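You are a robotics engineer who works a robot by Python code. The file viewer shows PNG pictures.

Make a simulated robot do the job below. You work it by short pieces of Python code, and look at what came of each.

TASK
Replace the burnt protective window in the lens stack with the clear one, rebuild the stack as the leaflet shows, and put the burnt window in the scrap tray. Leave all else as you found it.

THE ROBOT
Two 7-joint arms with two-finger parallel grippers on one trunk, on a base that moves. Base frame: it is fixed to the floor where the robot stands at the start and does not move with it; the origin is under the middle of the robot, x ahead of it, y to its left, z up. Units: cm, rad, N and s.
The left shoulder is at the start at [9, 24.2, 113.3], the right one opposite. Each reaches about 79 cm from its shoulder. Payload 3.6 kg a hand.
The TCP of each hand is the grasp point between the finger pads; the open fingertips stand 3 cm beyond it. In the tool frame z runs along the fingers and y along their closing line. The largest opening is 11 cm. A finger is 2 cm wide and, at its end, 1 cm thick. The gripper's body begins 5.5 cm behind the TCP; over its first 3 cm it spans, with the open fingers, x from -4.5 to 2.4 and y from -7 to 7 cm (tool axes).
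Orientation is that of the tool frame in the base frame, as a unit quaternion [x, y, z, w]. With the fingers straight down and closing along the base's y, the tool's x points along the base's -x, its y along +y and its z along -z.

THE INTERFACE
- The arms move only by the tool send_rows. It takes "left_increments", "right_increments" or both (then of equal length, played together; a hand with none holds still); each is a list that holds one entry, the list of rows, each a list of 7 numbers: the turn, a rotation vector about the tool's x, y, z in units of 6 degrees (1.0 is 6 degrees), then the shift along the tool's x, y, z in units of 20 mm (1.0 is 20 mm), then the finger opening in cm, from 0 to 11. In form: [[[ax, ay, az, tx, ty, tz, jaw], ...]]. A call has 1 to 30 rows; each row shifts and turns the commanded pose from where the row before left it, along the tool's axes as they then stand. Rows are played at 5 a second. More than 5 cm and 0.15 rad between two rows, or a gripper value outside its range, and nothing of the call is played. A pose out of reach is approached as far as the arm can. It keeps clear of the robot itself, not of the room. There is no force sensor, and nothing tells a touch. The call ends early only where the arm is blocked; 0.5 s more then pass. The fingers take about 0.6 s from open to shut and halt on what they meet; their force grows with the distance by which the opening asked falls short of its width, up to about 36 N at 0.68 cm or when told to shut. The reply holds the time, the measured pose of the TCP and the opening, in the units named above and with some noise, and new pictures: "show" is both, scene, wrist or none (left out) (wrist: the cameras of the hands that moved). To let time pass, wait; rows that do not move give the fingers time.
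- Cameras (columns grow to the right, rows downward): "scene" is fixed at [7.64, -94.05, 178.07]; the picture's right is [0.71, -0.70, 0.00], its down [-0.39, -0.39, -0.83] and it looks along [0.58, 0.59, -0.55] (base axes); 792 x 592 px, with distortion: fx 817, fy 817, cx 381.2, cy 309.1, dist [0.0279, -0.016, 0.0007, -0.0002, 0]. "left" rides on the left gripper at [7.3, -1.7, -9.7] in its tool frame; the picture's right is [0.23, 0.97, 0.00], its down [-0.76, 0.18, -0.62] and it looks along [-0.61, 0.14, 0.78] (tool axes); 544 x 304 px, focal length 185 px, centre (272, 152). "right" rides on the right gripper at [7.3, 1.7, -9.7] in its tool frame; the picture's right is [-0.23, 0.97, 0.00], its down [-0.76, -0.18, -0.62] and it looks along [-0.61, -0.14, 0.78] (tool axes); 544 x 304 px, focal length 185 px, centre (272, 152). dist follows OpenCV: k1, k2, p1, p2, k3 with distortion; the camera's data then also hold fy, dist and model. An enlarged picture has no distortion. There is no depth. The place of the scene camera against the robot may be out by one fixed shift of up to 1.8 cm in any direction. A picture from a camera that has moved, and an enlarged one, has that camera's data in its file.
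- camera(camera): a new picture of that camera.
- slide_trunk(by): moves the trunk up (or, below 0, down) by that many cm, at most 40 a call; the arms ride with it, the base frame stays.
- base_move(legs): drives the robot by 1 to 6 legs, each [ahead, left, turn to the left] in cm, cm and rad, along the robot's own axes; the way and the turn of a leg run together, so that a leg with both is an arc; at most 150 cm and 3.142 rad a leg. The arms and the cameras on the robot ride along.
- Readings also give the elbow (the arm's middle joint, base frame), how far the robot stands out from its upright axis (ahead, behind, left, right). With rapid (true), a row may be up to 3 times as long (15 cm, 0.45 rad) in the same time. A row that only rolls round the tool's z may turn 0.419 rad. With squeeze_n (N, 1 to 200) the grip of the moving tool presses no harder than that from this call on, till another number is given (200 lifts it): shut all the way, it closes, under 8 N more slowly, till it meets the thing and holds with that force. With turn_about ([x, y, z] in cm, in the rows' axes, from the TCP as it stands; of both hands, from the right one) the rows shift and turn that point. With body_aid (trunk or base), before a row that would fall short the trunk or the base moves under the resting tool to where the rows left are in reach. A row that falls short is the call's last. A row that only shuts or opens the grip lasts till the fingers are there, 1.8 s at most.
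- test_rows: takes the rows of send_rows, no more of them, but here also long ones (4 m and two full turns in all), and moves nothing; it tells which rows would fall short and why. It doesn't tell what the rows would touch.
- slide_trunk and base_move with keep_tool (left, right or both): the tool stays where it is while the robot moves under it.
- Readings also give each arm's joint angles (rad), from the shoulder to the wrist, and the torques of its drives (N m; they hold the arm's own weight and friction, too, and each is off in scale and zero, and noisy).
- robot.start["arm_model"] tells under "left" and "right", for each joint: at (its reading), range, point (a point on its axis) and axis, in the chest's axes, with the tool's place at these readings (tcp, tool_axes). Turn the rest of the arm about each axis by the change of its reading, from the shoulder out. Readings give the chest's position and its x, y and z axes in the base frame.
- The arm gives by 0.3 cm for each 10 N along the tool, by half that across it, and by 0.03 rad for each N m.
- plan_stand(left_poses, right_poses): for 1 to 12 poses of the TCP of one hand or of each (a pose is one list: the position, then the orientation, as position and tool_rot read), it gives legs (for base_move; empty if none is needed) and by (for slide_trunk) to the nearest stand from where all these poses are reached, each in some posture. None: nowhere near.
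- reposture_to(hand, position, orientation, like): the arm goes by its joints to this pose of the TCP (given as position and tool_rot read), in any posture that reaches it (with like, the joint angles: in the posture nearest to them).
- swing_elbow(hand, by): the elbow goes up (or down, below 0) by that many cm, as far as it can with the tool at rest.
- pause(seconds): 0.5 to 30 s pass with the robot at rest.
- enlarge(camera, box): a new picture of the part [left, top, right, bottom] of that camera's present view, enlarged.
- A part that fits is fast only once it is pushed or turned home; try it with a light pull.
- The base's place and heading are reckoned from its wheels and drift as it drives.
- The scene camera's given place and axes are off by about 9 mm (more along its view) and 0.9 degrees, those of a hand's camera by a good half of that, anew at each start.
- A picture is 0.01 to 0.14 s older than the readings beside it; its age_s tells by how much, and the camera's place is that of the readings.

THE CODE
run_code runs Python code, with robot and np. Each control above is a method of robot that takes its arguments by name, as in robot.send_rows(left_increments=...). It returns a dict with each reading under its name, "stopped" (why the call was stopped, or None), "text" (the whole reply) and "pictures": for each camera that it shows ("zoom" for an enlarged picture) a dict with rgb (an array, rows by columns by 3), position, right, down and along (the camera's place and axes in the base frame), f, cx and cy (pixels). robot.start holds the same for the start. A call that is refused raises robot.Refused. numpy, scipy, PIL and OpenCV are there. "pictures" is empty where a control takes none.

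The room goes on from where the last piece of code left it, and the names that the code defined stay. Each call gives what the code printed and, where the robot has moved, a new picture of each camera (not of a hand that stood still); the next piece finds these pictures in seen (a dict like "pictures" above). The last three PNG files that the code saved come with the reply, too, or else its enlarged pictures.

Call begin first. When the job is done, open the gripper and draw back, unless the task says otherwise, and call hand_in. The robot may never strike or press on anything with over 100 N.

Request:
begin()

```text
The code runs in /workdir/runs/start0.
time_s: 0.0
left_position: [42.78, 16.95, 95.24]
left_tool_rot: [0.0, 1.0, -0.001, 0.0]
left_grip_width: 11.04
left_joint angles: [1.679, 0.785, -1.436, 2.126, 2.243, -2.047, 2.023]
left_joint torques: [12.88, -0.57, 8.26, 0.62, 0.06, 0.03, 0.09]
left_elbow: [33.2, 44.11, 111.69]
right_position: [45.27, -14.4, 103.72]
right_tool_rot: [0.001, 1.0, -0.001, -0.001]
right_grip_width: 11.02
right_joint angles: [2.201, 0.648, -1.785, 1.941, -1.801, 1.813, -2.466]
right_joint torques: [14.07, -0.65, 6.11, -1.88, -0.06, 0.0, 0.09]
right_elbow: [33.74, -40.77, 123.85]
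trunk travel left (down, up): [-25.0, 51.3]
robot x, y, heading: [-0.17, -0.24, 0.001]
stands out: [51.2, 27.0, 50.7, 47.3]
chest position: [7.12, 0.12, 113.54]
chest axes: [[0.9805, 0.0, -0.1965], [0.0, 1.0, 0.0], [0.1965, 0.0, 0.9805]]
at 0 s; pictures: scene, right, left
```

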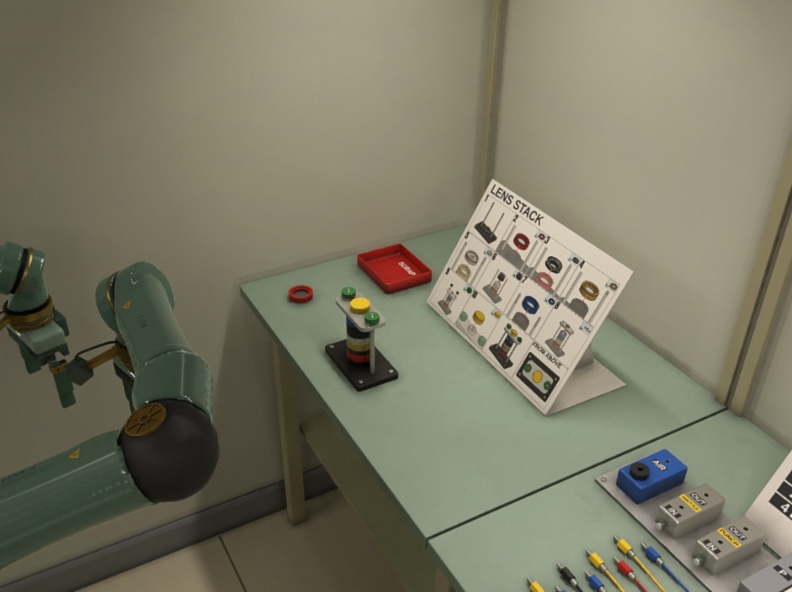

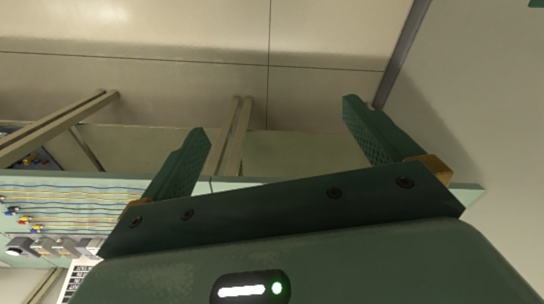

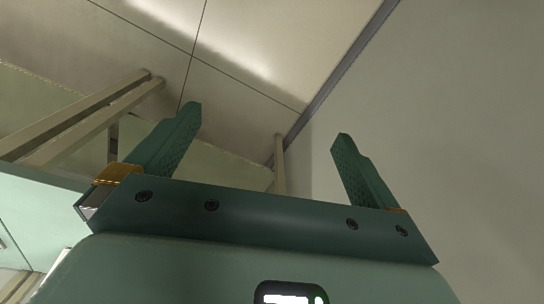

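```python
from PIL import Image
import numpy as np, cv2
def save(p,name):
    Image.fromarray(np.asarray(p['rgb']).astype(np.uint8)).save(name)
r=robot.enlarge(camera='scene',box=[420,170,640,420]); save(r['pictures']['zoom'],'a.png'); print(r['text'])
print({k:v for k,v in r['pictures']['zoom'].items() if k!='rgb'}, r['pictures']['zoom']['rgb'].shape)
r=robot.enlarge(camera='scene',box=[270,230,450,400]); save(r['pictures']['zoom'],'b.png')
print(robot.start.keys())
print(robot.start['arm_model'])
print({k:v for k,v in robot.start['pictures']['scene'].items() if k!='rgb'})
```

```text
2.35 times; it has an f, cx and cy of its own
{'position': array([  7.64, -94.05, 178.07]), 'right': array([ 0.7112, -0.703 ,  0.    ]), 'down': array([-0.3899, -0.3945, -0.8321]), 'along': array([ 0.5849,  0.5917, -0.5547]), 'f': 1921.6, 'cx': 46.8, 'cy': 326.8, 'age_s': 0.126} (588, 792, 3)
dict_keys(['stopped', 'text', 'time_s', 'left_position', 'left_tool_rot', 'left_grip_width', 'left_joint angles', 'left_joint torques', 'left_elbow', 'right_position', 'right_tool_rot', 'right_grip_width', 'right_joint angles', 'right_joint torques', 'right_elbow', 'trunk travel left (down, up)', 'robot x, y, heading', 'stands out', 'chest position', 'chest axes', 'pictures', 'arm_model'])
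{'left': {'at': [1.6797, 0.78592, -1.43588, 2.12564, 2.24345, -2.04797, 2.02371], 'range': [[-1.15192, 2.96706], [-0.40143, 2.56563], [-2.56563, 2.56563], [0.03491, 2.51327], [-2.86234, 2.86234], [-2.86234, 2.86234], [-3.00197, 3.00197]], 'point': [[1.93, 17.37, 0.02], [1.93, 24.17, 0.02], [8.5, 30.79, 0.74], [25.83, 44.2, 3.04], [30.56, 35.96, 4.83], [34.67, 17.0, 7.53], [35.75, 17.0, 2.14]], 'axis': [[0.0, -1.0, 0.0], [-0.1093, 0.0, 0.994], [-0.7025, -0.7075, -0.0773], [0.2029, -0.095, -0.9746], [-0.2098, 0.9679, -0.1381], [-0.8622, 0.3779, 0.3373], [-0.1966, 0.0, 0.9805]], 'slides': [False, False, False, False, False, False, False], 'tcp': [38.4, 17.0, -11.1], 'tool_axes': [[-0.9805, -0.0012, -0.1966], [-0.0012, 1.0, -0.0002], [0.1966, 0.0, -0.9805]]}, 'right': {'at': [2.19999, 0.64752, -1.78495, 1.94063, -1.80101, 1.81322, -2.46667], 'range': [[-1.15192, 2.96706], [-0.40143, 2.56563], [-2.56563, 2.56563], [0.03491, 2.51327], [-2.86234, 2.86234], [-2.86234, 2.86234], [-3.00197, 3.00197]], 'point': [[1.93, -17.37, 0.02], [1.93, -24.17, 0.02], [7.96, -29.82, 4.41], [23.79, -40.72, 15.18], [29.2, -32.83, 16.59], [35.62, -14.33, 16.47], [36.7, -14.33, 11.07]], 'axis': [[0.0, -1.0, 0.0], [0.589, 0.0, -0.8081], [0.6445, -0.6032, 0.4698], [-0.4719, 0.1695, 0.8652], [0.3279, 0.9447, -0.0062], [-0.4327, 0.6757, -0.5968], [0.1962, -0.0003, -0.9806]], 'slides': [False, False, False, False, False, False, False], 'tcp': [39.35, -14.34, -2.16], 'tool_axes': [[-0.9806, -0.0004, -0.1962], [-0.0003, 1.0, -0.0004], [0.1962, -0.0003, -0.9806]]}}
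{'position': array([  7.64, -94.05, 178.07]), 'right': array([ 0.7112, -0.703 ,  0.    ]), 'down': array([-0.3899, -0.3945, -0.8321]), 'along': array([ 0.5849,  0.5917, -0.5547]), 'f': 817.0, 'cx': 381.2, 'cy': 309.1, 'fy': 817.0, 'dist': array([ 0.0279, -0.016 ,  0.0007, -0.0002,  0.    ]), 'model': 'radial', 'age_s': 0.126}
at 0 s; pictures: a.png, b.png
```

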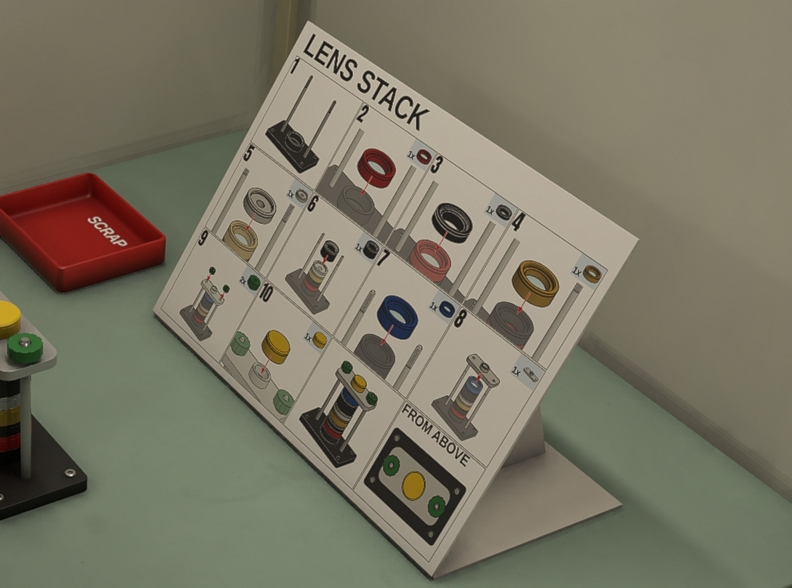

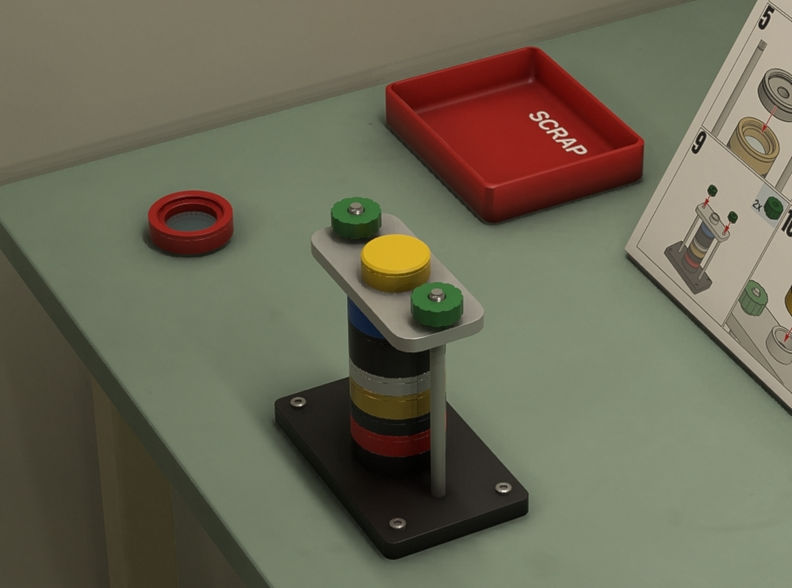

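```python
for n,b in zip('abc',[[455,190,575,280],[520,240,640,330],[425,245,545,335]]):
    r=robot.enlarge(camera='scene',box=b); save(r['pictures']['zoom'],n+'.png'); print(r['text'])
```

```text
6.53 times; it has an f, cx and cy of its own
6.53 times; it has an f, cx and cy of its own
6.53 times; it has an f, cx and cy of its own
at 0 s; pictures: a.png, b.png, c.png
```

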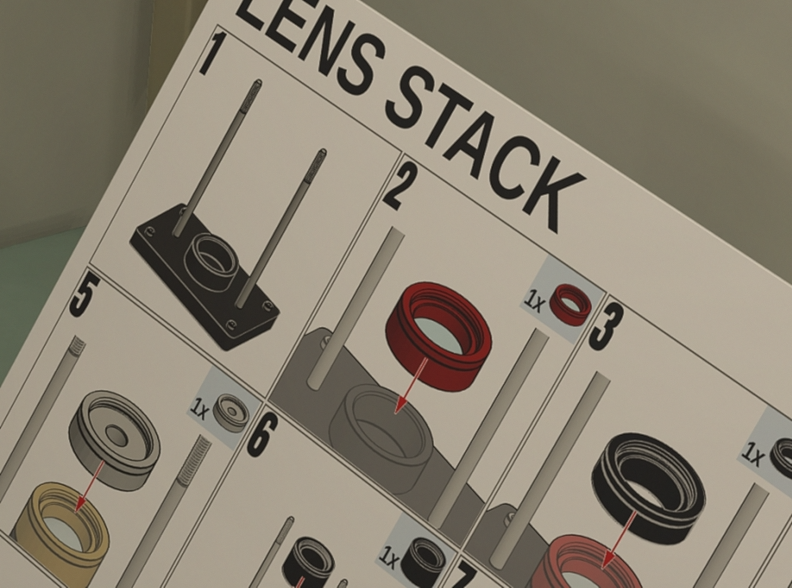

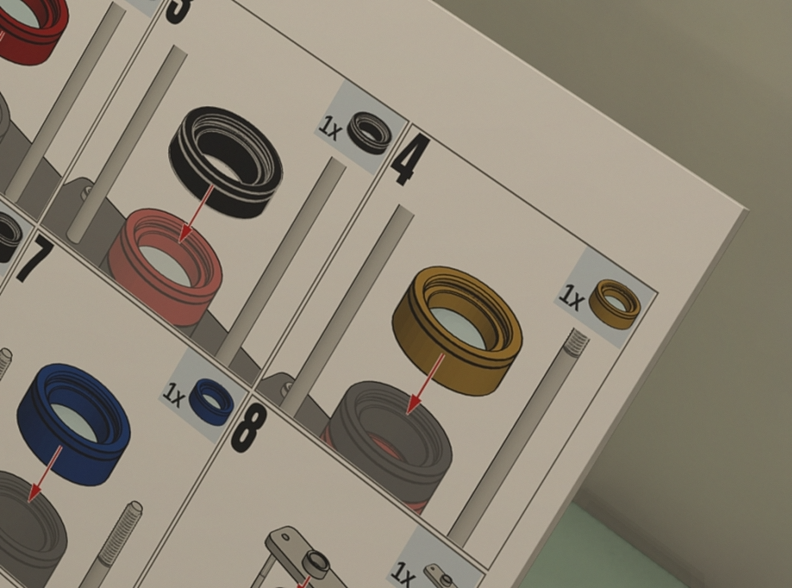

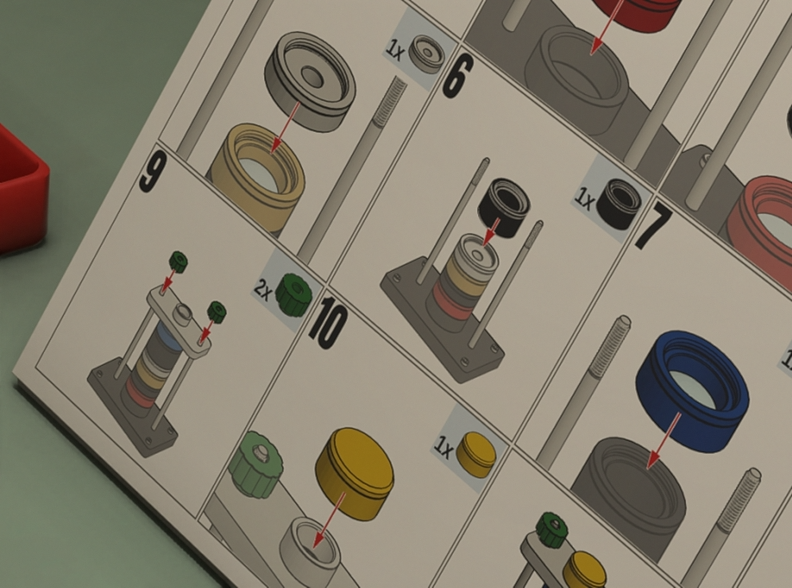

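```python
for n,b in zip('abc',[[470,315,590,405],[300,275,420,395],[260,265,340,325]]):
    r=robot.enlarge(camera='scene',box=b); save(r['pictures']['zoom'],n+'.png'); print(r['text'])
```

```text
6.53 times; it has an f, cx and cy of its own
4.90 times; it has an f, cx and cy of its own
9.79 times; it has an f, cx and cy of its own
at 0 s; pictures: a.png, b.png, c.png
```

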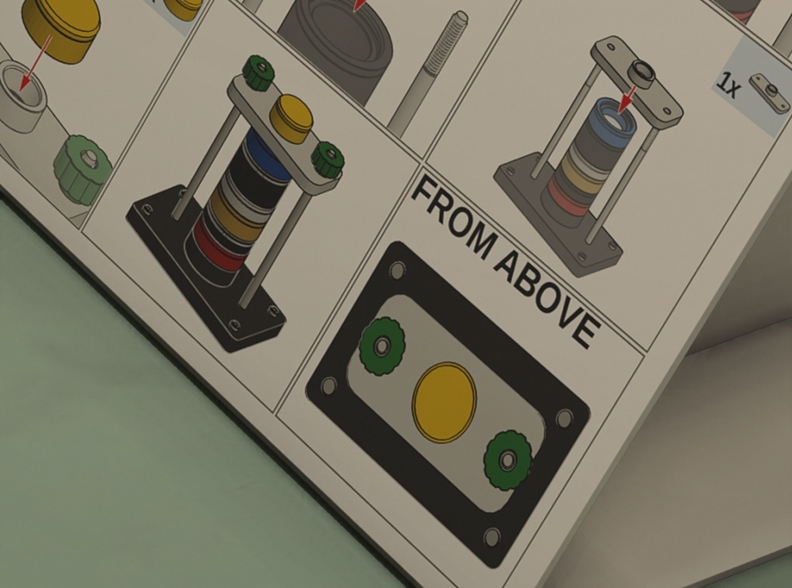

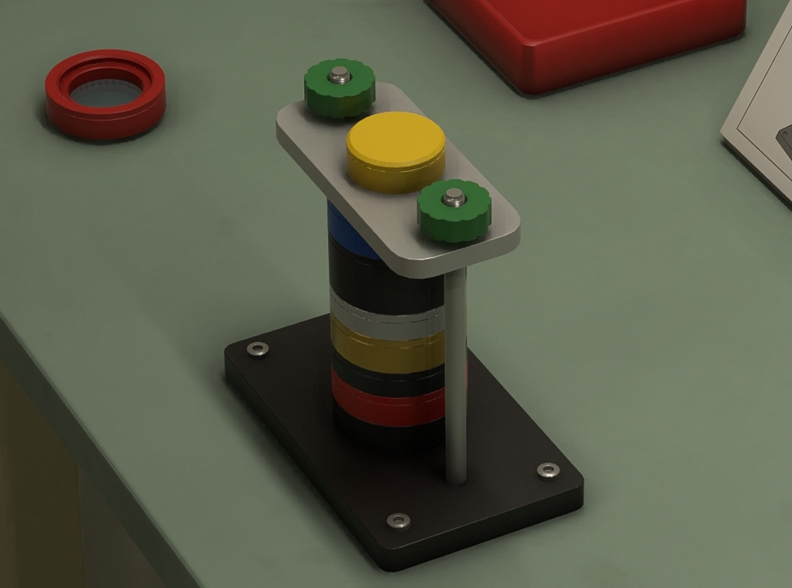

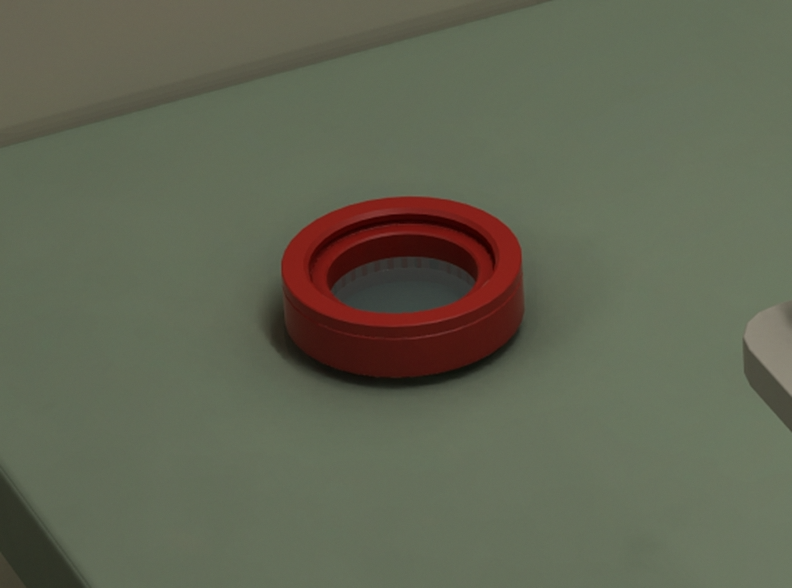

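```python
from scipy.spatial.transform import Rotation as Rot
def ray(p,u,v):
    if 'dist' in p and p.get('dist') is not None:
        K=np.array([[p['f'],0,p['cx']],[0,p.get('fy',p['f']),p['cy']],[0,0,1.]])
        x,y=cv2.undistortPoints(np.array([[[u,v]]],float),K,np.array(p['dist'],float))[0,0]
    else:
        x,y=(u-p['cx'])/p['f'],(v-p['cy'])/p['f']
    d=np.array(p['right'])*x+np.array(p['down'])*y+np.array(p['along'])
    return np.array(p['position'],float),d/np.linalg.norm(d)
def onz(p,u,v,z):
    o,d=ray(p,u,v); return o+d*(z-o[2])/d[2]
def tri(rays):
    A=np.zeros((3,3));b=np.zeros(3)
    for o,d in rays:
        M=np.eye(3)-np.outer(d,d);A+=M;b+=M@o
    x=np.linalg.solve(A,b)
    return x,[float(np.linalg.norm(np.cross(x-o,d))) for o,d in rays]
def proj(p,X):
    X=np.asarray(X,float)-np.array(p['position'])
    x,y,z=X@np.array(p['right']),X@np.array(p['down']),X@np.array(p['along'])
    x=x/z;y=y/z
    if p.get('dist') is not None:
        k1,k2,p1,p2,k3=p['dist'];r2=x*x+y*y;s=1+k1*r2+k2*r2**2+k3*r2**3
        x,y=x*s+2*p1*x*y+p2*(r2+2*x*x),y*s+p1*(r2+2*y*y)+2*p2*x*y
    return np.stack([p['cx']+p['f']*x,p['cy']+p.get('fy',p['f'])*y],-1)
P=robot.start['pictures']
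for k in P: print(k,{a:b for a,b in P[k].items() if a!='rgb'})
print(tri([ray(P['scene'],240,286),ray(P['right'],486,186)]))
print(tri([ray(P['scene'],427,541),ray(P['right'],211,181)]))
for z in (75,80,85,90):
    print(z,[np.round(onz(P['scene'],u,v,z),1) for u,v in [(240,286),(427,541),(301,298),(360,368),(395,272),(427,303),(546,414)]])
```

```text
scene {'position': array([  7.64, -94.05, 178.07]), 'right': array([ 0.7112, -0.703 ,  0.    ]), 'down': array([-0.3899, -0.3945, -0.8321]), 'along': array([ 0.5849,  0.5917, -0.5547]), 'f': 817.0, 'cx': 381.2, 'cy': 309.1, 'fy': 817.0, 'dist': array([ 0.0279, -0.016 ,  0.0007, -0.0002,  0.    ]), 'model': 'radial', 'age_s': 0.126}
right {'position': array([ 38.15, -12.49, 113.48]), 'right': array([ 2.277e-01,  9.737e-01, -8.000e-04]), 'down': array([ 0.762 , -0.1777,  0.6227]), 'along': array([ 0.6062, -0.1424, -0.7825]), 'f': 184.8, 'cx': 272.0, 'cy': 152.0, 'age_s': 0.042}
left {'position': array([ 35.32,  15.35, 104.89]), 'right': array([-2.278e-01,  9.737e-01,  1.000e-04]), 'down': array([0.7619, 0.1782, 0.6226]), 'along': array([ 0.6062,  0.1419, -0.7825]), 'f': 184.8, 'cx': 272.0, 'cy': 152.0, 'age_s': 0.047}
(array([100.2405143 ,  46.8588887 ,  73.25184817]), [1.1898789476126626, 1.1898789476126619])
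(array([ 72.57102787, -38.2548609 ,  77.72488249]), [0.3233897253502945, 0.32338972535026245])
75 [array([99.4, 46.5, 75. ]), array([ 74.7, -36.6,  75. ]), array([106.3,  32.3,  75. ]), array([97.9,  3.5, 75. ]), array([130.2,  25.1,  75. ]), array([125.6,  10.3,  75. ]), array([113.3, -31.8,  75. ])]
80 [array([95. , 39.7, 80. ]), array([ 71.5, -39.4,  80. ]), array([101.6,  26.2,  80. ]), array([93.5, -1.3, 80. ]), array([124.2,  19.4,  80. ]), array([119.9,   5.2,  80. ]), array([108.2, -34.8,  80. ])]
85 [array([90.5, 32.8, 85. ]), array([ 68.2, -42.1,  85. ]), array([96.8, 20. , 85. ]), array([89.2, -6. , 85. ]), array([118.3,  13.6,  85. ]), array([114.1,   0.2,  85. ]), array([103.1, -37.8,  85. ])]
90 [array([86.1, 26. , 90. ]), array([ 65. , -44.9,  90. ]), array([92. , 13.9, 90. ]), array([ 84.8, -10.7,  90. ]), array([112.4,   7.8,  90. ]), array([108.4,  -4.9,  90. ]), array([ 98. , -40.8,  90. ])]
at 0 s; pictures: none, as the robot has not moved
```

```python
import time
last=robot.start
def meas(h,r=None):
    r=r or last
    return np.array(r[h+'_position'],float),Rot.from_quat(r[h+'_tool_rot'])
cmd={h:list(meas(h)) for h in('left','right')}
jaw={'left':11.0,'right':11.0}
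def Rd(yaw): return Rot.from_euler('z',yaw)*Rot.from_quat([0,1,0,0])
def rows_to(h,p,R=None,j=None,step=2.0,astep=0.12,start=None,n=None):
    p0,R0=start or cmd[h]; p=np.array(p,float); R=R0 if R is None else R
    j=jaw[h] if j is None else j
    rv=(R0.inv()*R).as_rotvec()
    n=n or max(1,int(np.ceil(np.linalg.norm(p-p0)/step-1e-6)),int(np.ceil(np.linalg.norm(rv)/astep-1e-6)))
    rows=[];Rc=R0
    for i in range(n):
        t=Rc.inv().apply((p-p0)/n)
        rows.append([*map(float,rv/n/np.radians(6)),*map(float,t/2),float(j)])
        Rc=Rc*Rot.from_rotvec(rv/n)
    return rows
def send(h,rows,**kw):
    global last
    for i in range(0,len(rows),30):
        ch=rows[i:i+30]
        last=robot.send_rows(**{h+'_increments':[ch]},**kw)
        p,R=cmd[h]
        for r in ch:
            p=p+R.apply(np.array(r[3:6])*2);R=R*Rot.from_rotvec(np.array(r[:3])*np.radians(6))
        cmd[h]=[p,R];jaw[h]=ch[-1][6]
        if last['stopped']:
            print('STOPPED',last['stopped']);print(last['text']);cmd[h]=list(meas(h));raise RuntimeError('stopped')
    return last
def err(h):
    p,R=meas(h);return np.round(p-cmd[h][0],2),np.round((R*cmd[h][1].inv()).as_rotvec(),3)
def rep(h,tag=''):
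    print(tag,h,'pos',last[h+'_position'],'err',*err(h),'w',last[h+'_grip_width'],'q',np.round(last[h+'_joint angles'],2),'elb',last[h+'_elbow'])
def move(h,p,R=None,j=None,step=2.0,astep=0.12,**kw):
    return send(h,rows_to(h,p,R,j,step,astep),**kw)
move('left',[42,17,108],Rd(0));rep('left')
print(last['text'])
for i in range(5):
    last=robot.pause(seconds=0.5);print(last['left_position'],last['left_tool_rot'],last['left_grip_width'],last['left_joint angles'],last['left_joint torques'],last['chest position'],last['robot x, y, heading'])
```

```text
 left pos [41.84, 17.04, 107.96] err [-0.16  0.04 -0.04] [-0.002  0.002 -0.   ] w 11.04 q [ 2.06  0.76 -1.44  2.05  2.69 -2.19  2.1 ] elb [32.3, 43.76, 120.48]
time_s: 1.9
left_position: [41.84, 17.04, 107.96]
left_tool_rot: [0.0, 1.0, -0.001, -0.001]
left_grip_width: 11.04
left_joint angles: [2.063, 0.764, -1.445, 2.047, 2.69, -2.194, 2.103]
left_joint torques: [12.82, -2.23, 7.73, -1.63, 0.05, 0.02, 0.1]
left_elbow: [32.3, 43.76, 120.48]
right_position: [45.26, -14.38, 103.72]
right_tool_rot: [0.001, 1.0, -0.001, -0.001]
right_grip_width: 11.02
right_joint angles: [2.201, 0.648, -1.784, 1.941, -1.799, 1.815, -2.466]
right_joint torques: [14.27, -0.27, 5.69, -1.47, 0.0, -0.03, 0.1]
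right_elbow: [33.58, -40.9, 123.77]
left joints allow a turn about the tool's z of: [5.411, -1.745]
trunk travel left (down, up): [-25.0, 51.3]
robot x, y, heading: [-0.17, -0.24, 0.001]
stands out: [51.2, 27.0, 50.2, 47.3]
chest position: [7.17, 0.04, 113.56]
chest axes: [[0.9804, 0.0, -0.1972], [0.0, 1.0, 0.0], [0.1972, 0.0, 0.9804]]
[41.89, 17.03, 107.92] [0.0, 1.0, -0.001, -0.001] 11.04 [2.061, 0.763, -1.445, 2.046, 2.688, -2.194, 2.103] [12.53, -1.96, 7.97, -1.2, 0.02, 0.07, 0.06] [7.18, 0.04, 113.56] [-0.17, -0.24, 0.001]
[41.88, 17.03, 107.92] [0.0, 1.0, -0.001, -0.001] 11.04 [2.061, 0.763, -1.445, 2.047, 2.688, -2.192, 2.103] [12.54, -1.42, 8.1, -1.15, 0.01, 0.08, 0.11] [7.18, 0.04, 113.56] [-0.17, -0.24, 0.001]
[41.88, 17.03, 107.92] [0.0, 1.0, -0.001, -0.001] 11.04 [2.061, 0.763, -1.445, 2.047, 2.688, -2.192, 2.103] [12.78, -1.53, 8.05, -1.56, 0.02, 0.04, 0.06] [7.17, 0.04, 113.56] [-0.17, -0.24, 0.001]
[41.88, 17.03, 107.92] [0.0, 1.0, -0.001, -0.001] 11.04 [2.061, 0.763, -1.445, 2.047, 2.688, -2.192, 2.103] [12.88, -1.52, 8.08, -1.47, 0.06, 0.06, 0.07] [7.17, 0.04, 113.56] [-0.17, -0.24, 0.001]
[41.88, 17.03, 107.92] [0.0, 1.0, -0.001, -0.001] 11.04 [2.061, 0.763, -1.445, 2.047, 2.688, -2.192, 2.103] [12.69, -1.6, 8.02, -1.57, 0.0, 0.09, 0.05] [7.17, 0.04, 113.56] [-0.17, -0.24, 0.001]
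at 4 s; pictures: scene, left
```

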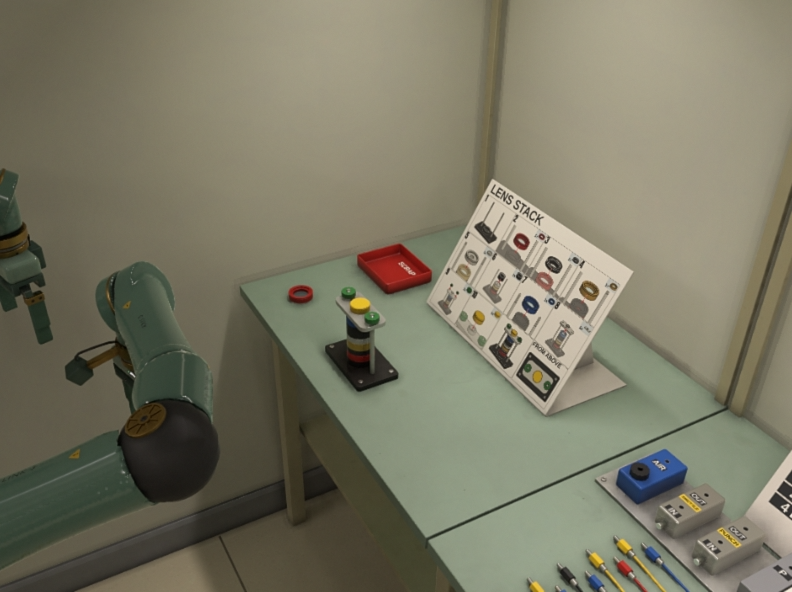

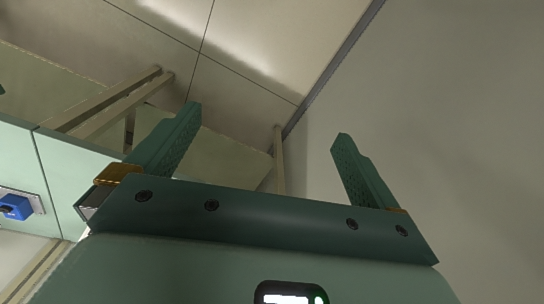

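```python
last=robot.slide_trunk(by=8);print(last['text'])
last=robot.base_move(legs=[[0,0,-0.288],[43,10,0]]);print(last['text'])
cmd={h:list(meas(h)) for h in('left','right')}
```

```text
time_s: 6.0
left_position: [41.99, 17.08, 115.82]
left_tool_rot: [0.0, 1.0, 0.001, 0.003]
left_grip_width: 11.04
left_joint angles: [2.267, 0.719, -1.826, 1.953, 2.604, -1.871, 1.77]
left_joint torques: [13.22, -2.23, 8.36, -2.22, 0.11, 0.04, 0.15]
left_elbow: [28.38, 42.83, 134.8]
right_position: [45.39, -14.34, 111.72]
right_tool_rot: [0.001, 1.0, -0.001, -0.001]
right_grip_width: 11.02
right_joint angles: [2.122, 0.609, -1.813, 1.833, -1.796, 1.806, -2.539]
right_joint torques: [15.45, -0.67, 6.31, -1.49, -0.04, 0.12, 0.1]
right_elbow: [31.3, -39.63, 131.76]
trunk travel left (down, up): [-33.0, 43.3]
robot x, y, heading: [-0.16, -0.24, 0.001]
stands out: [51.1, 27.0, 49.4, 46.4]
chest position: [4.55, -0.09, 121.53]
chest axes: [[0.9923, 0.0, -0.1239], [0.0, 1.0, -0.0001], [0.1239, 0.0001, 0.9923]]
time_s: 13.0
left_position: [89.31, 1.42, 115.92]
left_tool_rot: [0.146, 0.989, 0.0, 0.002]
left_grip_width: 11.04
left_joint angles: [2.267, 0.716, -1.826, 1.95, 2.609, -1.874, 1.77]
left_joint torques: [12.78, -2.23, 7.88, -1.81, 0.01, 0.06, 0.06]
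left_elbow: [83.42, 29.9, 134.36]
right_position: [83.4, -29.53, 111.7]
right_tool_rot: [0.146, 0.989, 0.0, -0.001]
right_grip_width: 11.02
right_joint angles: [2.122, 0.609, -1.813, 1.833, -1.796, 1.806, -2.539]
right_joint torques: [15.56, -1.0, 5.88, -1.88, -0.18, 0.01, 0.11]
right_elbow: [62.68, -49.76, 131.92]
trunk travel left (down, up): [-32.9, 43.4]
robot x, y, heading: [44.18, -2.27, -0.3]
stands out: [51.1, 31.3, 49.3, 46.4]
chest position: [48.52, -4.0, 121.58]
chest axes: [[0.95, -0.2871, -0.1229], [0.2892, 0.9573, -0.0003], [0.1177, -0.0353, 0.9924]]
at 13 s; pictures: scene, right, left
```

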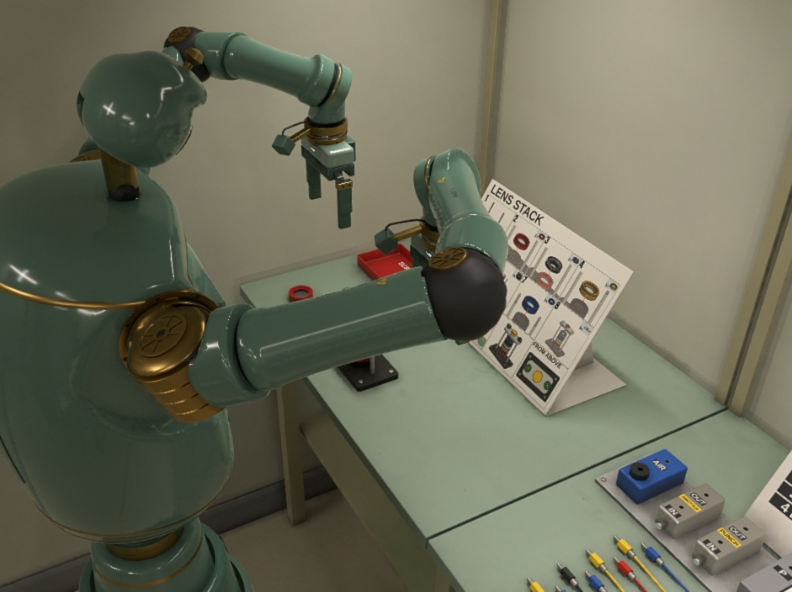

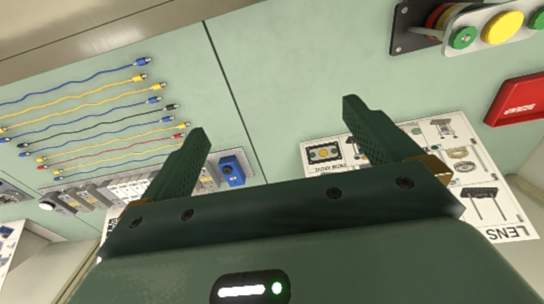

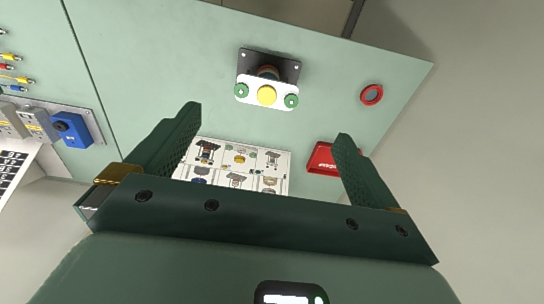

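```python
TH=-0.288
U=np.array([np.cos(TH),np.sin(TH),0]);V=np.array([-np.sin(TH),np.cos(TH),0]);Z=np.array([0,0,1.])
def W(u,v,z): return u*U+v*V+z*Z
def T(p): p=np.asarray(p); return np.round(np.array([p@U,p@V,p[2]]),2)
def zoom(cam,X,half,name=None):
    p=robot.camera(camera=cam)['pictures'][cam]
    u,v=proj(p,X);H,Wd=p['rgb'].shape[:2]
    hw=half*Wd/H
    u=min(max(u,hw),Wd-hw);v=min(max(v,half),H-half)
    z=robot.enlarge(camera=cam,box=[float(u-hw),float(v-half),float(u+hw),float(v+half)])['pictures']['zoom']
    if name: save(z,name)
    return z
r=robot.enlarge(camera='left',box=[215,40,325,120]);z=r['pictures']['zoom'];save(z,'a.png');print(r['text'],z['rgb'].shape,{k:v for k,v in z.items() if k!='rgb'})
def Rt(az,tilt): return Rot.from_euler('z',TH+az)*Rot.from_euler('y',-tilt)*Rot.from_quat([0,1,0,0])
print(Rt(0,0.5).apply([0,0,1]))
print(robot.test_rows(right_increments=[rows_to('right',W(76,14,87),Rt(0.7,0.87))])['text'])
print(T(last['left_position']),T(last['right_position']),T(last['chest position']))
```

```text
3.80 times; it has an f, cx and cy of its own (304, 544, 3) {'position': array([ 81.63,   1.94, 125.69]), 'right': array([6.37e-02, 9.98e-01, 9.00e-04]), 'down': array([ 0.7793, -0.0503,  0.6247]), 'along': array([ 0.6234, -0.0391, -0.7809]), 'f': 702.4, 'cx': 279.6, 'cy': 425.6, 'age_s': 0.044}
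[ 0.45967985 -0.13617371 -0.87758256]
right hand would fall short: row 12, 13, 14, 15, 16, 17 (row 12: joint 5 at its end (1 is at the shoulder); short by 0.7 cm and 0.017 rad; another posture of the arm reaches the last pose; with body_aid the robot looks for a place from which the rows are in reach)
[ 85.23  26.73 115.92] [ 88.35  -4.63 111.7 ] [ 47.66   9.95 121.58]
at 13 s; pictures: scene, a.png
```

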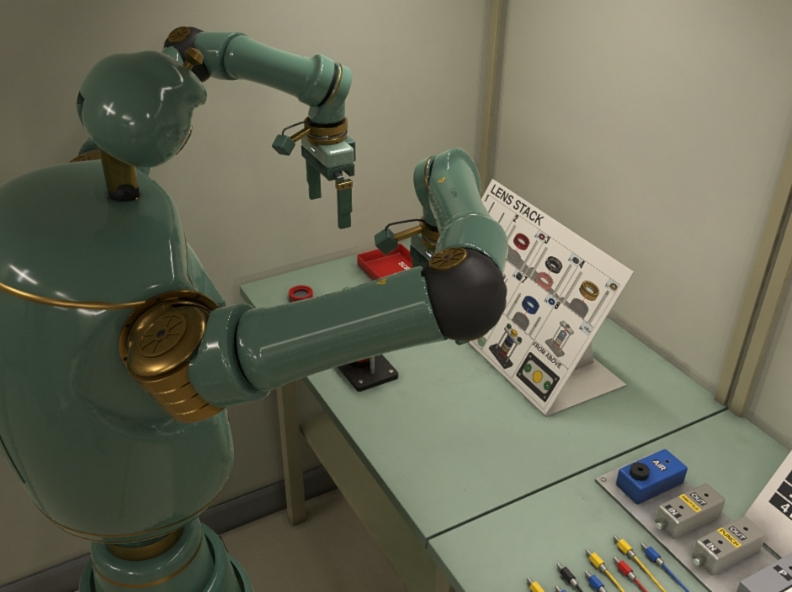

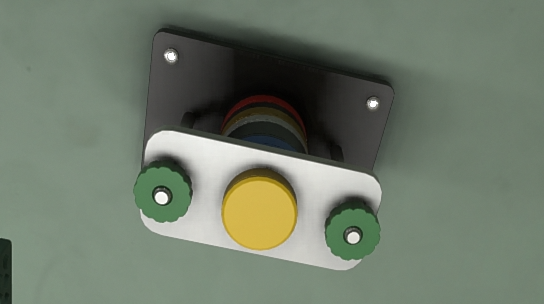

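```python
from scipy.optimize import least_squares
AM=robot.start['arm_model']
def fk(h,q,r=None):
    r=r or last;m=AM[h]
    C=np.array(r['chest axes']).T;c=np.array(r['chest position'])
    R=np.eye(3);t=np.zeros(3);pts=[]
    for i in range(7):
        a=np.array(m['axis'][i]);a=a/np.linalg.norm(a);p=np.array(m['point'][i])
        pts.append(c+C@(R@p+t))
        Ri=Rot.from_rotvec(a*(q[i]-m['at'][i])).as_matrix()
        t=R@(p-Ri@p)+t;R=R@Ri
    return c+C@(R@np.array(m['tcp'])+t),Rot.from_matrix(C@R@np.array(m['tool_axes']).T),np.array(pts)
for h in('left','right'):
    p,R,pts=fk(h,last[h+'_joint angles']);print(p,last[h+'_position'],R.as_quat(),pts[3],last[h+'_elbow'])
def iks(h,p,R,N=40,seed=0):
    rg=np.array(AM[h]['range']);rng=np.random.default_rng(seed);out=[]
    for k in range(N):
        q0=rg[:,0]+(rg[:,1]-rg[:,0])*rng.uniform(.1,.9,7)
        def f(q):
            a,b,_=fk(h,q);return np.r_[a-p,20*(b*R.inv()).as_rotvec()]
        s=least_squares(f,q0,bounds=(rg[:,0]+.05,rg[:,1]-.05),max_nfev=40)
        if s.cost<1e-3: out.append(s.x)
    return out
t0=time.time()
for q in sorted(iks('right',W(76,14,87),Rt(0.7,0.87),30),key=lambda q:q[2]):
    pts=fk('right',q)[2];print(np.round(q,2),T(pts[3]),T(pts[5]))
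print(time.time()-t0)
```

```text
[ 89.16207008   1.5209086  115.94901498] [89.31, 1.42, 115.92] [0.14590134 0.98929743 0.00124121 0.00136209] [ 83.44560246  29.8698474  134.5039585 ] [83.42, 29.9, 134.36]
[ 83.40544057 -29.4886766  111.81670524] [83.4, -29.53, 111.7] [ 1.46057177e-01  9.89276020e-01 -4.81182854e-04 -1.60449535e-04] [ 62.83958628 -49.79709165 132.0396524 ] [62.68, -49.76, 131.92]
[ 0.75  0.41 -1.59  2.18  0.32 -1.49  1.49] [ 66.76 -24.17  97.22] [64.89  4.65 99.25]
[ 0.69  0.41 -1.54  2.18  0.31 -1.48  1.43] [ 65.54 -24.15  96.38] [64.89  4.65 99.25]
[ 0.44  0.37 -1.29  2.18  0.27 -1.44  1.15] [ 59.46 -23.1   93.04] [64.89  4.65 99.25]
[ 0.32  0.34 -1.18  2.18  2.59  1.41 -2.94] [ 56.52 -22.07  91.87] [64.89  4.65 99.25]
[ 0.3   0.33 -1.17  2.18  0.25 -1.41  0.99] [ 56.02 -21.85  91.7 ] [64.89  4.65 99.25]
[ 0.16  0.26 -1.03  2.18  0.23 -1.38  0.8 ] [ 51.99 -19.8   90.64] [64.89  4.65 99.25]
[-0.06  0.1  -0.83  2.18  0.22 -1.32  0.46] [ 45.7  -15.08  90.28] [64.89  4.65 99.25]
[-0.16 -0.   -0.74  2.18  0.21 -1.29  0.29] [ 42.94 -12.23  90.79] [64.89  4.65 99.25]
[-0.22 -0.07 -0.68  2.18  0.22 -1.28  0.17] [ 41.2  -10.05  91.44] [64.89  4.65 99.25]
[-0.37 -0.28 -0.56  2.18  2.69  1.23  2.31] [37.79 -4.15 94.09] [64.89  4.65 99.25]
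7.091996431350708
at 13 s; pictures: none, as the robot has not moved
```

```python
def ik_near(h,p,R,q0):
    rg=np.array(AM[h]['range']);q0=np.array(q0)
    def f(q):
        a,b,_=fk(h,q);return np.r_[a-p,20*(b*R.inv()).as_rotvec(),0.05*(q-q0)]
    s=least_squares(f,np.clip(q0,rg[:,0]+.03,rg[:,1]-.03),bounds=(rg[:,0]+.02,rg[:,1]-.02));return s.x,np.linalg.norm(s.fun[:6])
q0=np.array(last['right_joint angles'])
for like in ([0.55,0.39,-1.4,2.18,0.29,-1.46,1.28],[0.55,0.39,-1.4,2.18,2.6,1.4,-2.9]):
    q1,e=ik_near('right',W(78,0,98),Rt(0.5,0.87),like);print(np.round(q1,2),e)
    for s in np.linspace(0,1,9):
        p,R,pts=fk('right',q0+(q1-q0)*s);print(round(s,2),T(p),T(p+R.apply([8,0,-9.7])),T(pts[3]))
```

```text
[ 0.58  0.68 -1.02  2.49  0.73 -1.69  1.32] 4.033845978038284
0.0 [ 88.35  -4.58 111.82] [ 80.35  -4.53 121.52] [ 74.4  -29.9  132.04]
0.12 [ 84.01   4.23 108.71] [ 78.01   2.02 119.54] [ 75.81 -30.09 127.29]
0.25 [ 79.85  11.55 110.15] [ 77.44   6.9  121.58] [ 76.32 -30.31 122.39]
0.38 [ 78.62  15.74 114.09] [ 80.59   8.15 123.92] [ 75.92 -30.54 117.5 ]
0.5 [ 80.91  16.45 116.91] [ 85.64   6.   122.06] [ 74.63 -30.79 112.8 ]
0.62 [ 84.77  14.38 115.82] [ 88.24   2.32 115.06] [ 72.51 -31.05 108.45]
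0.75 [ 87.15  10.66 110.48] [ 85.52  -1.04 106.18] [ 69.63 -31.33 104.58]
0.88 [ 85.92   6.18 102.93] [78.45 -3.33 99.5 ] [ 66.11 -31.63 101.34]
1.0 [81.11  1.37 95.99] [70.17 -4.79 96.6 ] [ 62.08 -31.94  98.82]
[ 0.59  0.68 -1.03  2.49  2.84  1.69 -2.84] 4.030450527190516
0.0 [ 88.35  -4.58 111.82] [ 80.35  -4.53 121.52] [ 74.4  -29.9  132.04]
0.12 [ 75.1    0.89 111.7 ] [ 74.95  -2.68 123.75] [ 75.79 -30.11 127.32]
0.25 [ 67.03   2.82 119.45] [ 74.4   -3.26 127.62] [ 76.3  -30.34 122.45]
0.38 [ 67.59   1.39 128.87] [ 78.26  -5.25 129.11] [ 75.9  -30.59 117.59]
0.5 [ 75.41  -1.7  133.53] [ 83.69  -7.25 125.86] [ 74.63 -30.85 112.93]
0.62 [ 85.42  -4.22 129.98] [ 87.08  -8.15 118.15] [ 72.54 -31.13 108.6 ]
0.75 [ 91.65  -4.51 119.28] [ 85.87  -7.61 108.55] [ 69.7  -31.42 104.75]
0.88 [ 90.25  -2.27 106.07] [ 79.67  -6.13 100.49] [ 66.22 -31.73 101.52]
1.0 [81.11  1.37 95.99] [70.16 -4.79 96.6 ] [ 62.24 -32.05  99.  ]
at 13 s; pictures: none, as the robot has not moved
```

```python
move('left',W(85,37,112),Rd(TH));rep('left')
q0=np.array(last['right_joint angles'])
tp,tR=W(78,10,90),Rt(0.6,0.87)
q1,e=ik_near('right',tp,tR,[0.55,0.39,-1.4,2.18,0.29,-1.46,1.28]);print(np.round(q1,2),e)
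ok=e<0.1
for s in np.linspace(0,1,9):
    p,R,pts=fk('right',q0+(q1-q0)*s);print(round(s,2),T(p),T(p+R.apply([8,0,-9.7])),T(pts[3]))
    if T(p)[1]>20 and T(p)[0]>84 and p[2]<100: ok=False
if ok:
    last=robot.reposture_to(hand='right',position=list(map(float,tp)),orientation=list(map(float,tR.as_quat())),like=list(map(float,q1)));print(last['text'])
    cmd={h:list(meas(h)) for h in('left','right')}
```

```text
left pos [91.65, 11.18, 111.95] err [-0.36 -0.15 -0.05] [-0.    -0.002  0.001] w 11.04 q [ 2.21  1.03 -1.87  2.04  2.49 -1.93  1.61] elb [80.36, 37.81, 129.43]
[ 0.55  0.47 -1.3   2.3   0.38 -1.58  1.33] 5.2542533558293176e-05
0.0 [ 88.36  -4.6  111.77] [ 80.36  -4.55 121.47] [ 74.41 -29.92 131.98]
0.12 [ 84.76   3.86 107.1 ] [ 78.64   2.26 117.97] [ 76.25 -29.43 127.13]
0.25 [ 80.64  11.55 106.25] [ 78.04   8.02 118.03] [ 77.13 -28.94 121.97]
0.38 [ 78.49  17.02 108.04] [ 80.45  10.82 118.8 ] [ 77.   -28.44 116.69]
0.5 [ 79.31  19.63 109.7 ] [ 84.63  10.37 116.35] [ 75.86 -27.95 111.48]
0.62 [ 81.93  19.53 108.6 ] [ 86.77   7.95 109.36] [ 73.72 -27.46 106.54]
0.75 [ 83.78  17.4  103.89] [ 83.92   5.32 100.42] [ 70.64 -26.98 102.07]
0.88 [82.65 14.02 96.87] [76.55  3.59 93.38] [ 66.74 -26.49  98.24]
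1.0 [78. 10. 90.] [67.62  2.9  90.14] [ 62.15 -26.01  95.21]
time_s: 18.8
left_position: [91.7, 11.2, 112.0]
left_tool_rot: [0.142, 0.99, 0.0, 0.001]
left_grip_width: 11.04
left_joint angles: [2.203, 1.028, -1.861, 2.039, 2.494, -1.937, 1.613]
left_joint torques: [11.89, -4.41, 8.22, -1.42, 0.01, 0.11, 0.11]
left_elbow: [80.42, 38.15, 129.57]
right_position: [77.73, -12.6, 89.95]
right_tool_rot: [-0.14, 0.896, 0.067, 0.416]
right_grip_width: 11.02
right_joint angles: [0.511, 0.461, -1.258, 2.297, 0.37, -1.566, 1.281]
right_joint torques: [6.95, -2.02, 2.67, 4.96, -0.43, 0.14, 0.14]
right_elbow: [51.43, -42.37, 94.41]
trunk travel left (down, up): [-32.9, 43.4]
robot x, y, heading: [44.17, -2.27, -0.3]
stands out: [46.9, 31.3, 56.5, 42.2]
chest position: [48.53, -3.99, 121.53]
chest axes: [[0.95, -0.2871, -0.1232], [0.2893, 0.9573, -0.0001], [0.118, -0.0356, 0.9924]]
at 19 s; pictures: scene, right, left
```

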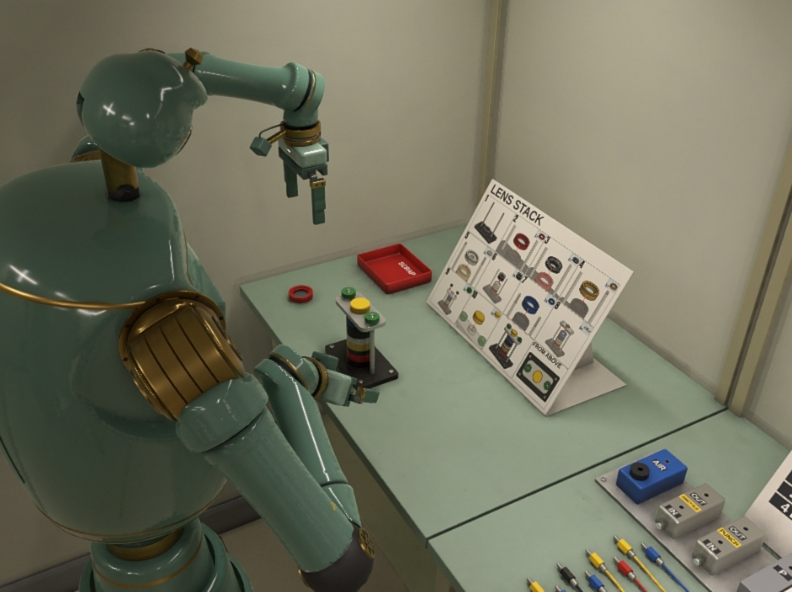

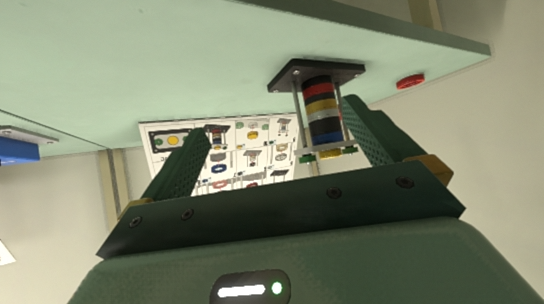

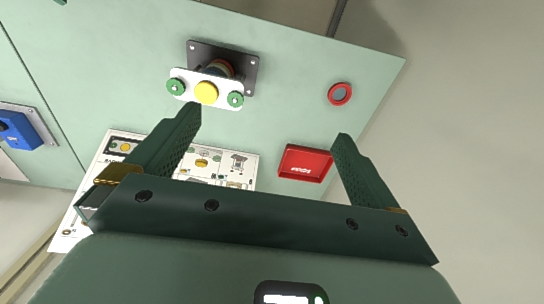

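```python
S0=W(92.9,31.3,83)
zs=zoom('scene',S0,55,'a.png')
zr=zoom('right',S0,60,'b.png')
zg=zoom('scene',np.array(last['left_position'])+[0,0,7],65,'c.png')
```

```text
at 19 s; pictures: a.png, b.png, c.png
```

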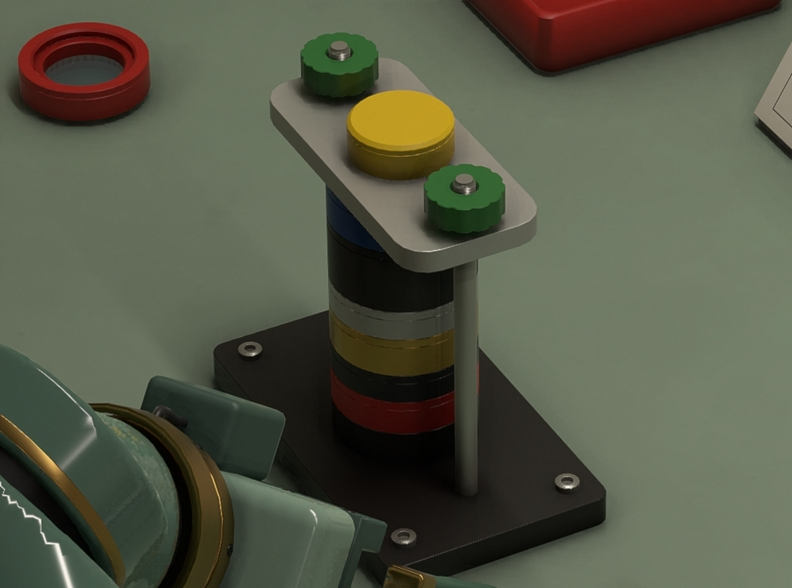

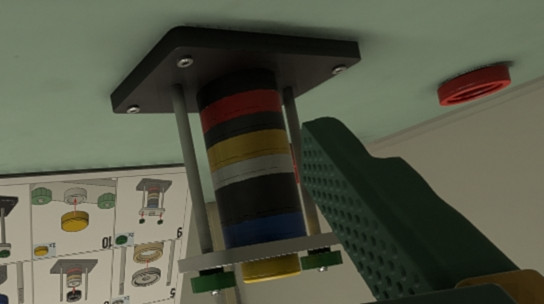

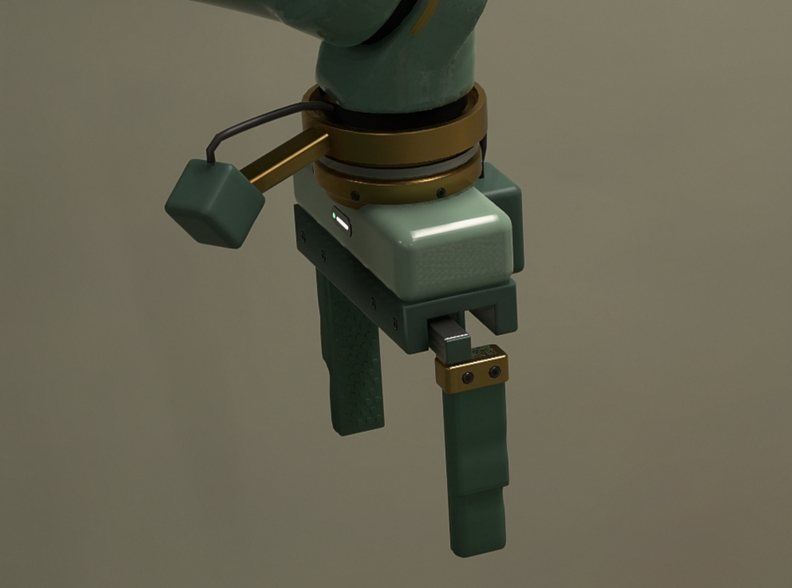

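```python
rows=rows_to('right',W(74,15,84),Rt(0.5,1.05))
t=robot.test_rows(right_increments=[rows]);print(t['text'])
if 'short' not in t['text']: send('right',rows);rep('right')
move('left',W(90,31,102),Rd(TH));rep('left');print(last['text'])
zl=zoom('left',W(92.9,31.3,88),55,'a.png')
zr=zoom('right',S0,60,'b.png')
```

```text
right hand would fall short: row 2, 3, 4, 5 (row 2: the arm would meet the robot's body; short by 0.8 cm and 0.017 rad; the last pose is in reach with the trunk moved by 5.0 cm; with body_aid the robot looks for a place from which the rows are in reach)
 left pos [95.15, 4.31, 102.01] err [0.05 0.15 0.01] [ 0.005  0.005 -0.005] w 11.04 q [ 1.9   0.8  -1.85  1.86  2.19 -1.69  1.55] elb [85.54, 31.15, 125.35]
time_s: 21.3
left_position: [95.15, 4.31, 102.01]
left_tool_rot: [0.146, 0.989, 0.002, -0.003]
left_grip_width: 11.04
left_joint angles: [1.904, 0.796, -1.852, 1.861, 2.192, -1.691, 1.548]
left_joint torques: [14.5, -1.14, 8.54, -0.12, 0.11, 0.04, 0.11]
left_elbow: [85.54, 31.15, 125.35]
right_position: [77.74, -12.61, 89.94]
right_tool_rot: [-0.141, 0.896, 0.066, 0.416]
right_grip_width: 11.02
right_joint angles: [0.511, 0.461, -1.258, 2.295, 0.372, -1.567, 1.281]
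right_joint torques: [6.85, -0.8, 2.69, 5.25, -0.56, 0.18, 0.11]
right_elbow: [51.43, -42.37, 94.41]
left joints allow a turn about the tool's z of: [5.236, -1.745]
trunk travel left (down, up): [-32.9, 43.4]
robot x, y, heading: [44.17, -2.27, -0.3]
stands out: [52.4, 31.3, 51.6, 42.2]
chest position: [48.54, -3.99, 121.53]
chest axes: [[0.9499, -0.2871, -0.1233], [0.2893, 0.9573, 0.0], [0.118, -0.0356, 0.9924]]
at 21 s; pictures: scene, left, a.png, b.png
```

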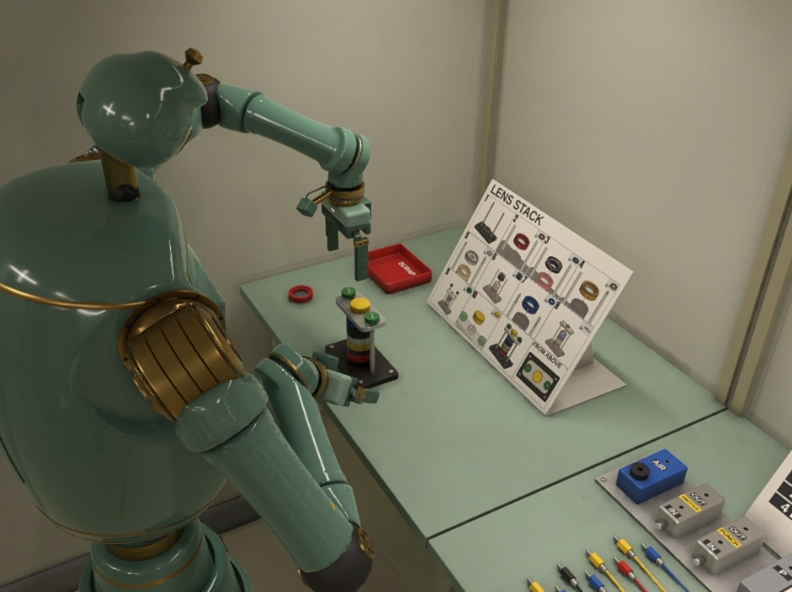

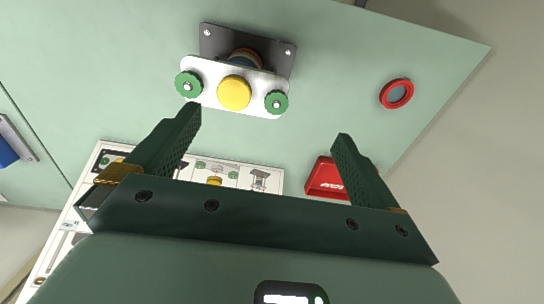

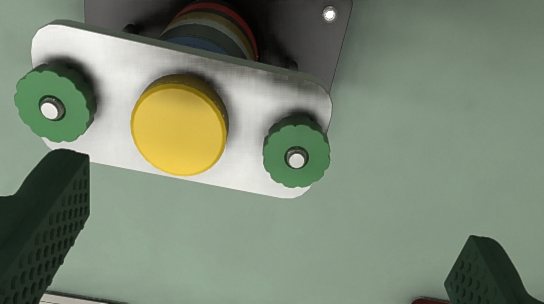

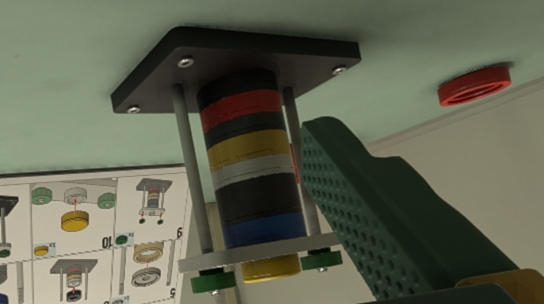

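```python
pl=seen['left']
print('tipR',(lambda a:(T(a[0]),a[1]))(tri([ray(zl,50,110),ray(z,161,198),ray(zr,218,292)])))
print('tipL',(lambda a:(T(a[0]),a[1]))(tri([ray(zl,296,159),ray(z,353,238),ray(zr,323,269)])))
print('scrFR',(lambda a:(T(a[0]),a[1]))(tri([ray(pl,207,33),ray(z,171,56),ray(zr,185,62)])))
print('scrFL',(lambda a:(T(a[0]),a[1]))(tri([ray(zl,329,14),ray(z,373,103),ray(zr,339,70)])))
for n,(u,v) in dict(tipR=(464,179),tipL=(339,46)).items(): print(n,T(onz(zs,u,v,91.5)))
for n,(u,v) in dict(FR=(403,536),FL=(250,349),BR=(567,482)).items(): print(n,T(onz(zs,u,v,76.5)))
print(last['pictures'].keys())
r=robot.camera(camera='left');print(r.keys())
```

```text
tipR (array([91.19, 22.46, 92.38]), [0.07873909670805344, 0.17180521334862203, 0.2203131307857576])
tipL (array([91.14, 32.  , 92.27]), [0.031112594419792118, 0.0905274654430332, 0.11516326852915716])
scrFR (array([87.94, 20.86, 79.13]), [0.10953751389422624, 0.11633825488592042, 0.08433435303956135])
scrFL (array([87.77, 33.38, 79.12]), [0.07847597312059815, 0.06934187046127259, 0.04480300709330075])
tipR [92.92 25.71 91.5 ]
tipL [92.92 35.7  91.5 ]
FR [90.18 25.55 76.5 ]
FL [90.18 38.81 76.5 ]
BR [97.09 25.52 76.5 ]
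dict_keys([])
dict_keys(['stopped', 'text', 'taken', 'pictures'])
at 21 s; pictures: none, as the robot has not moved
```

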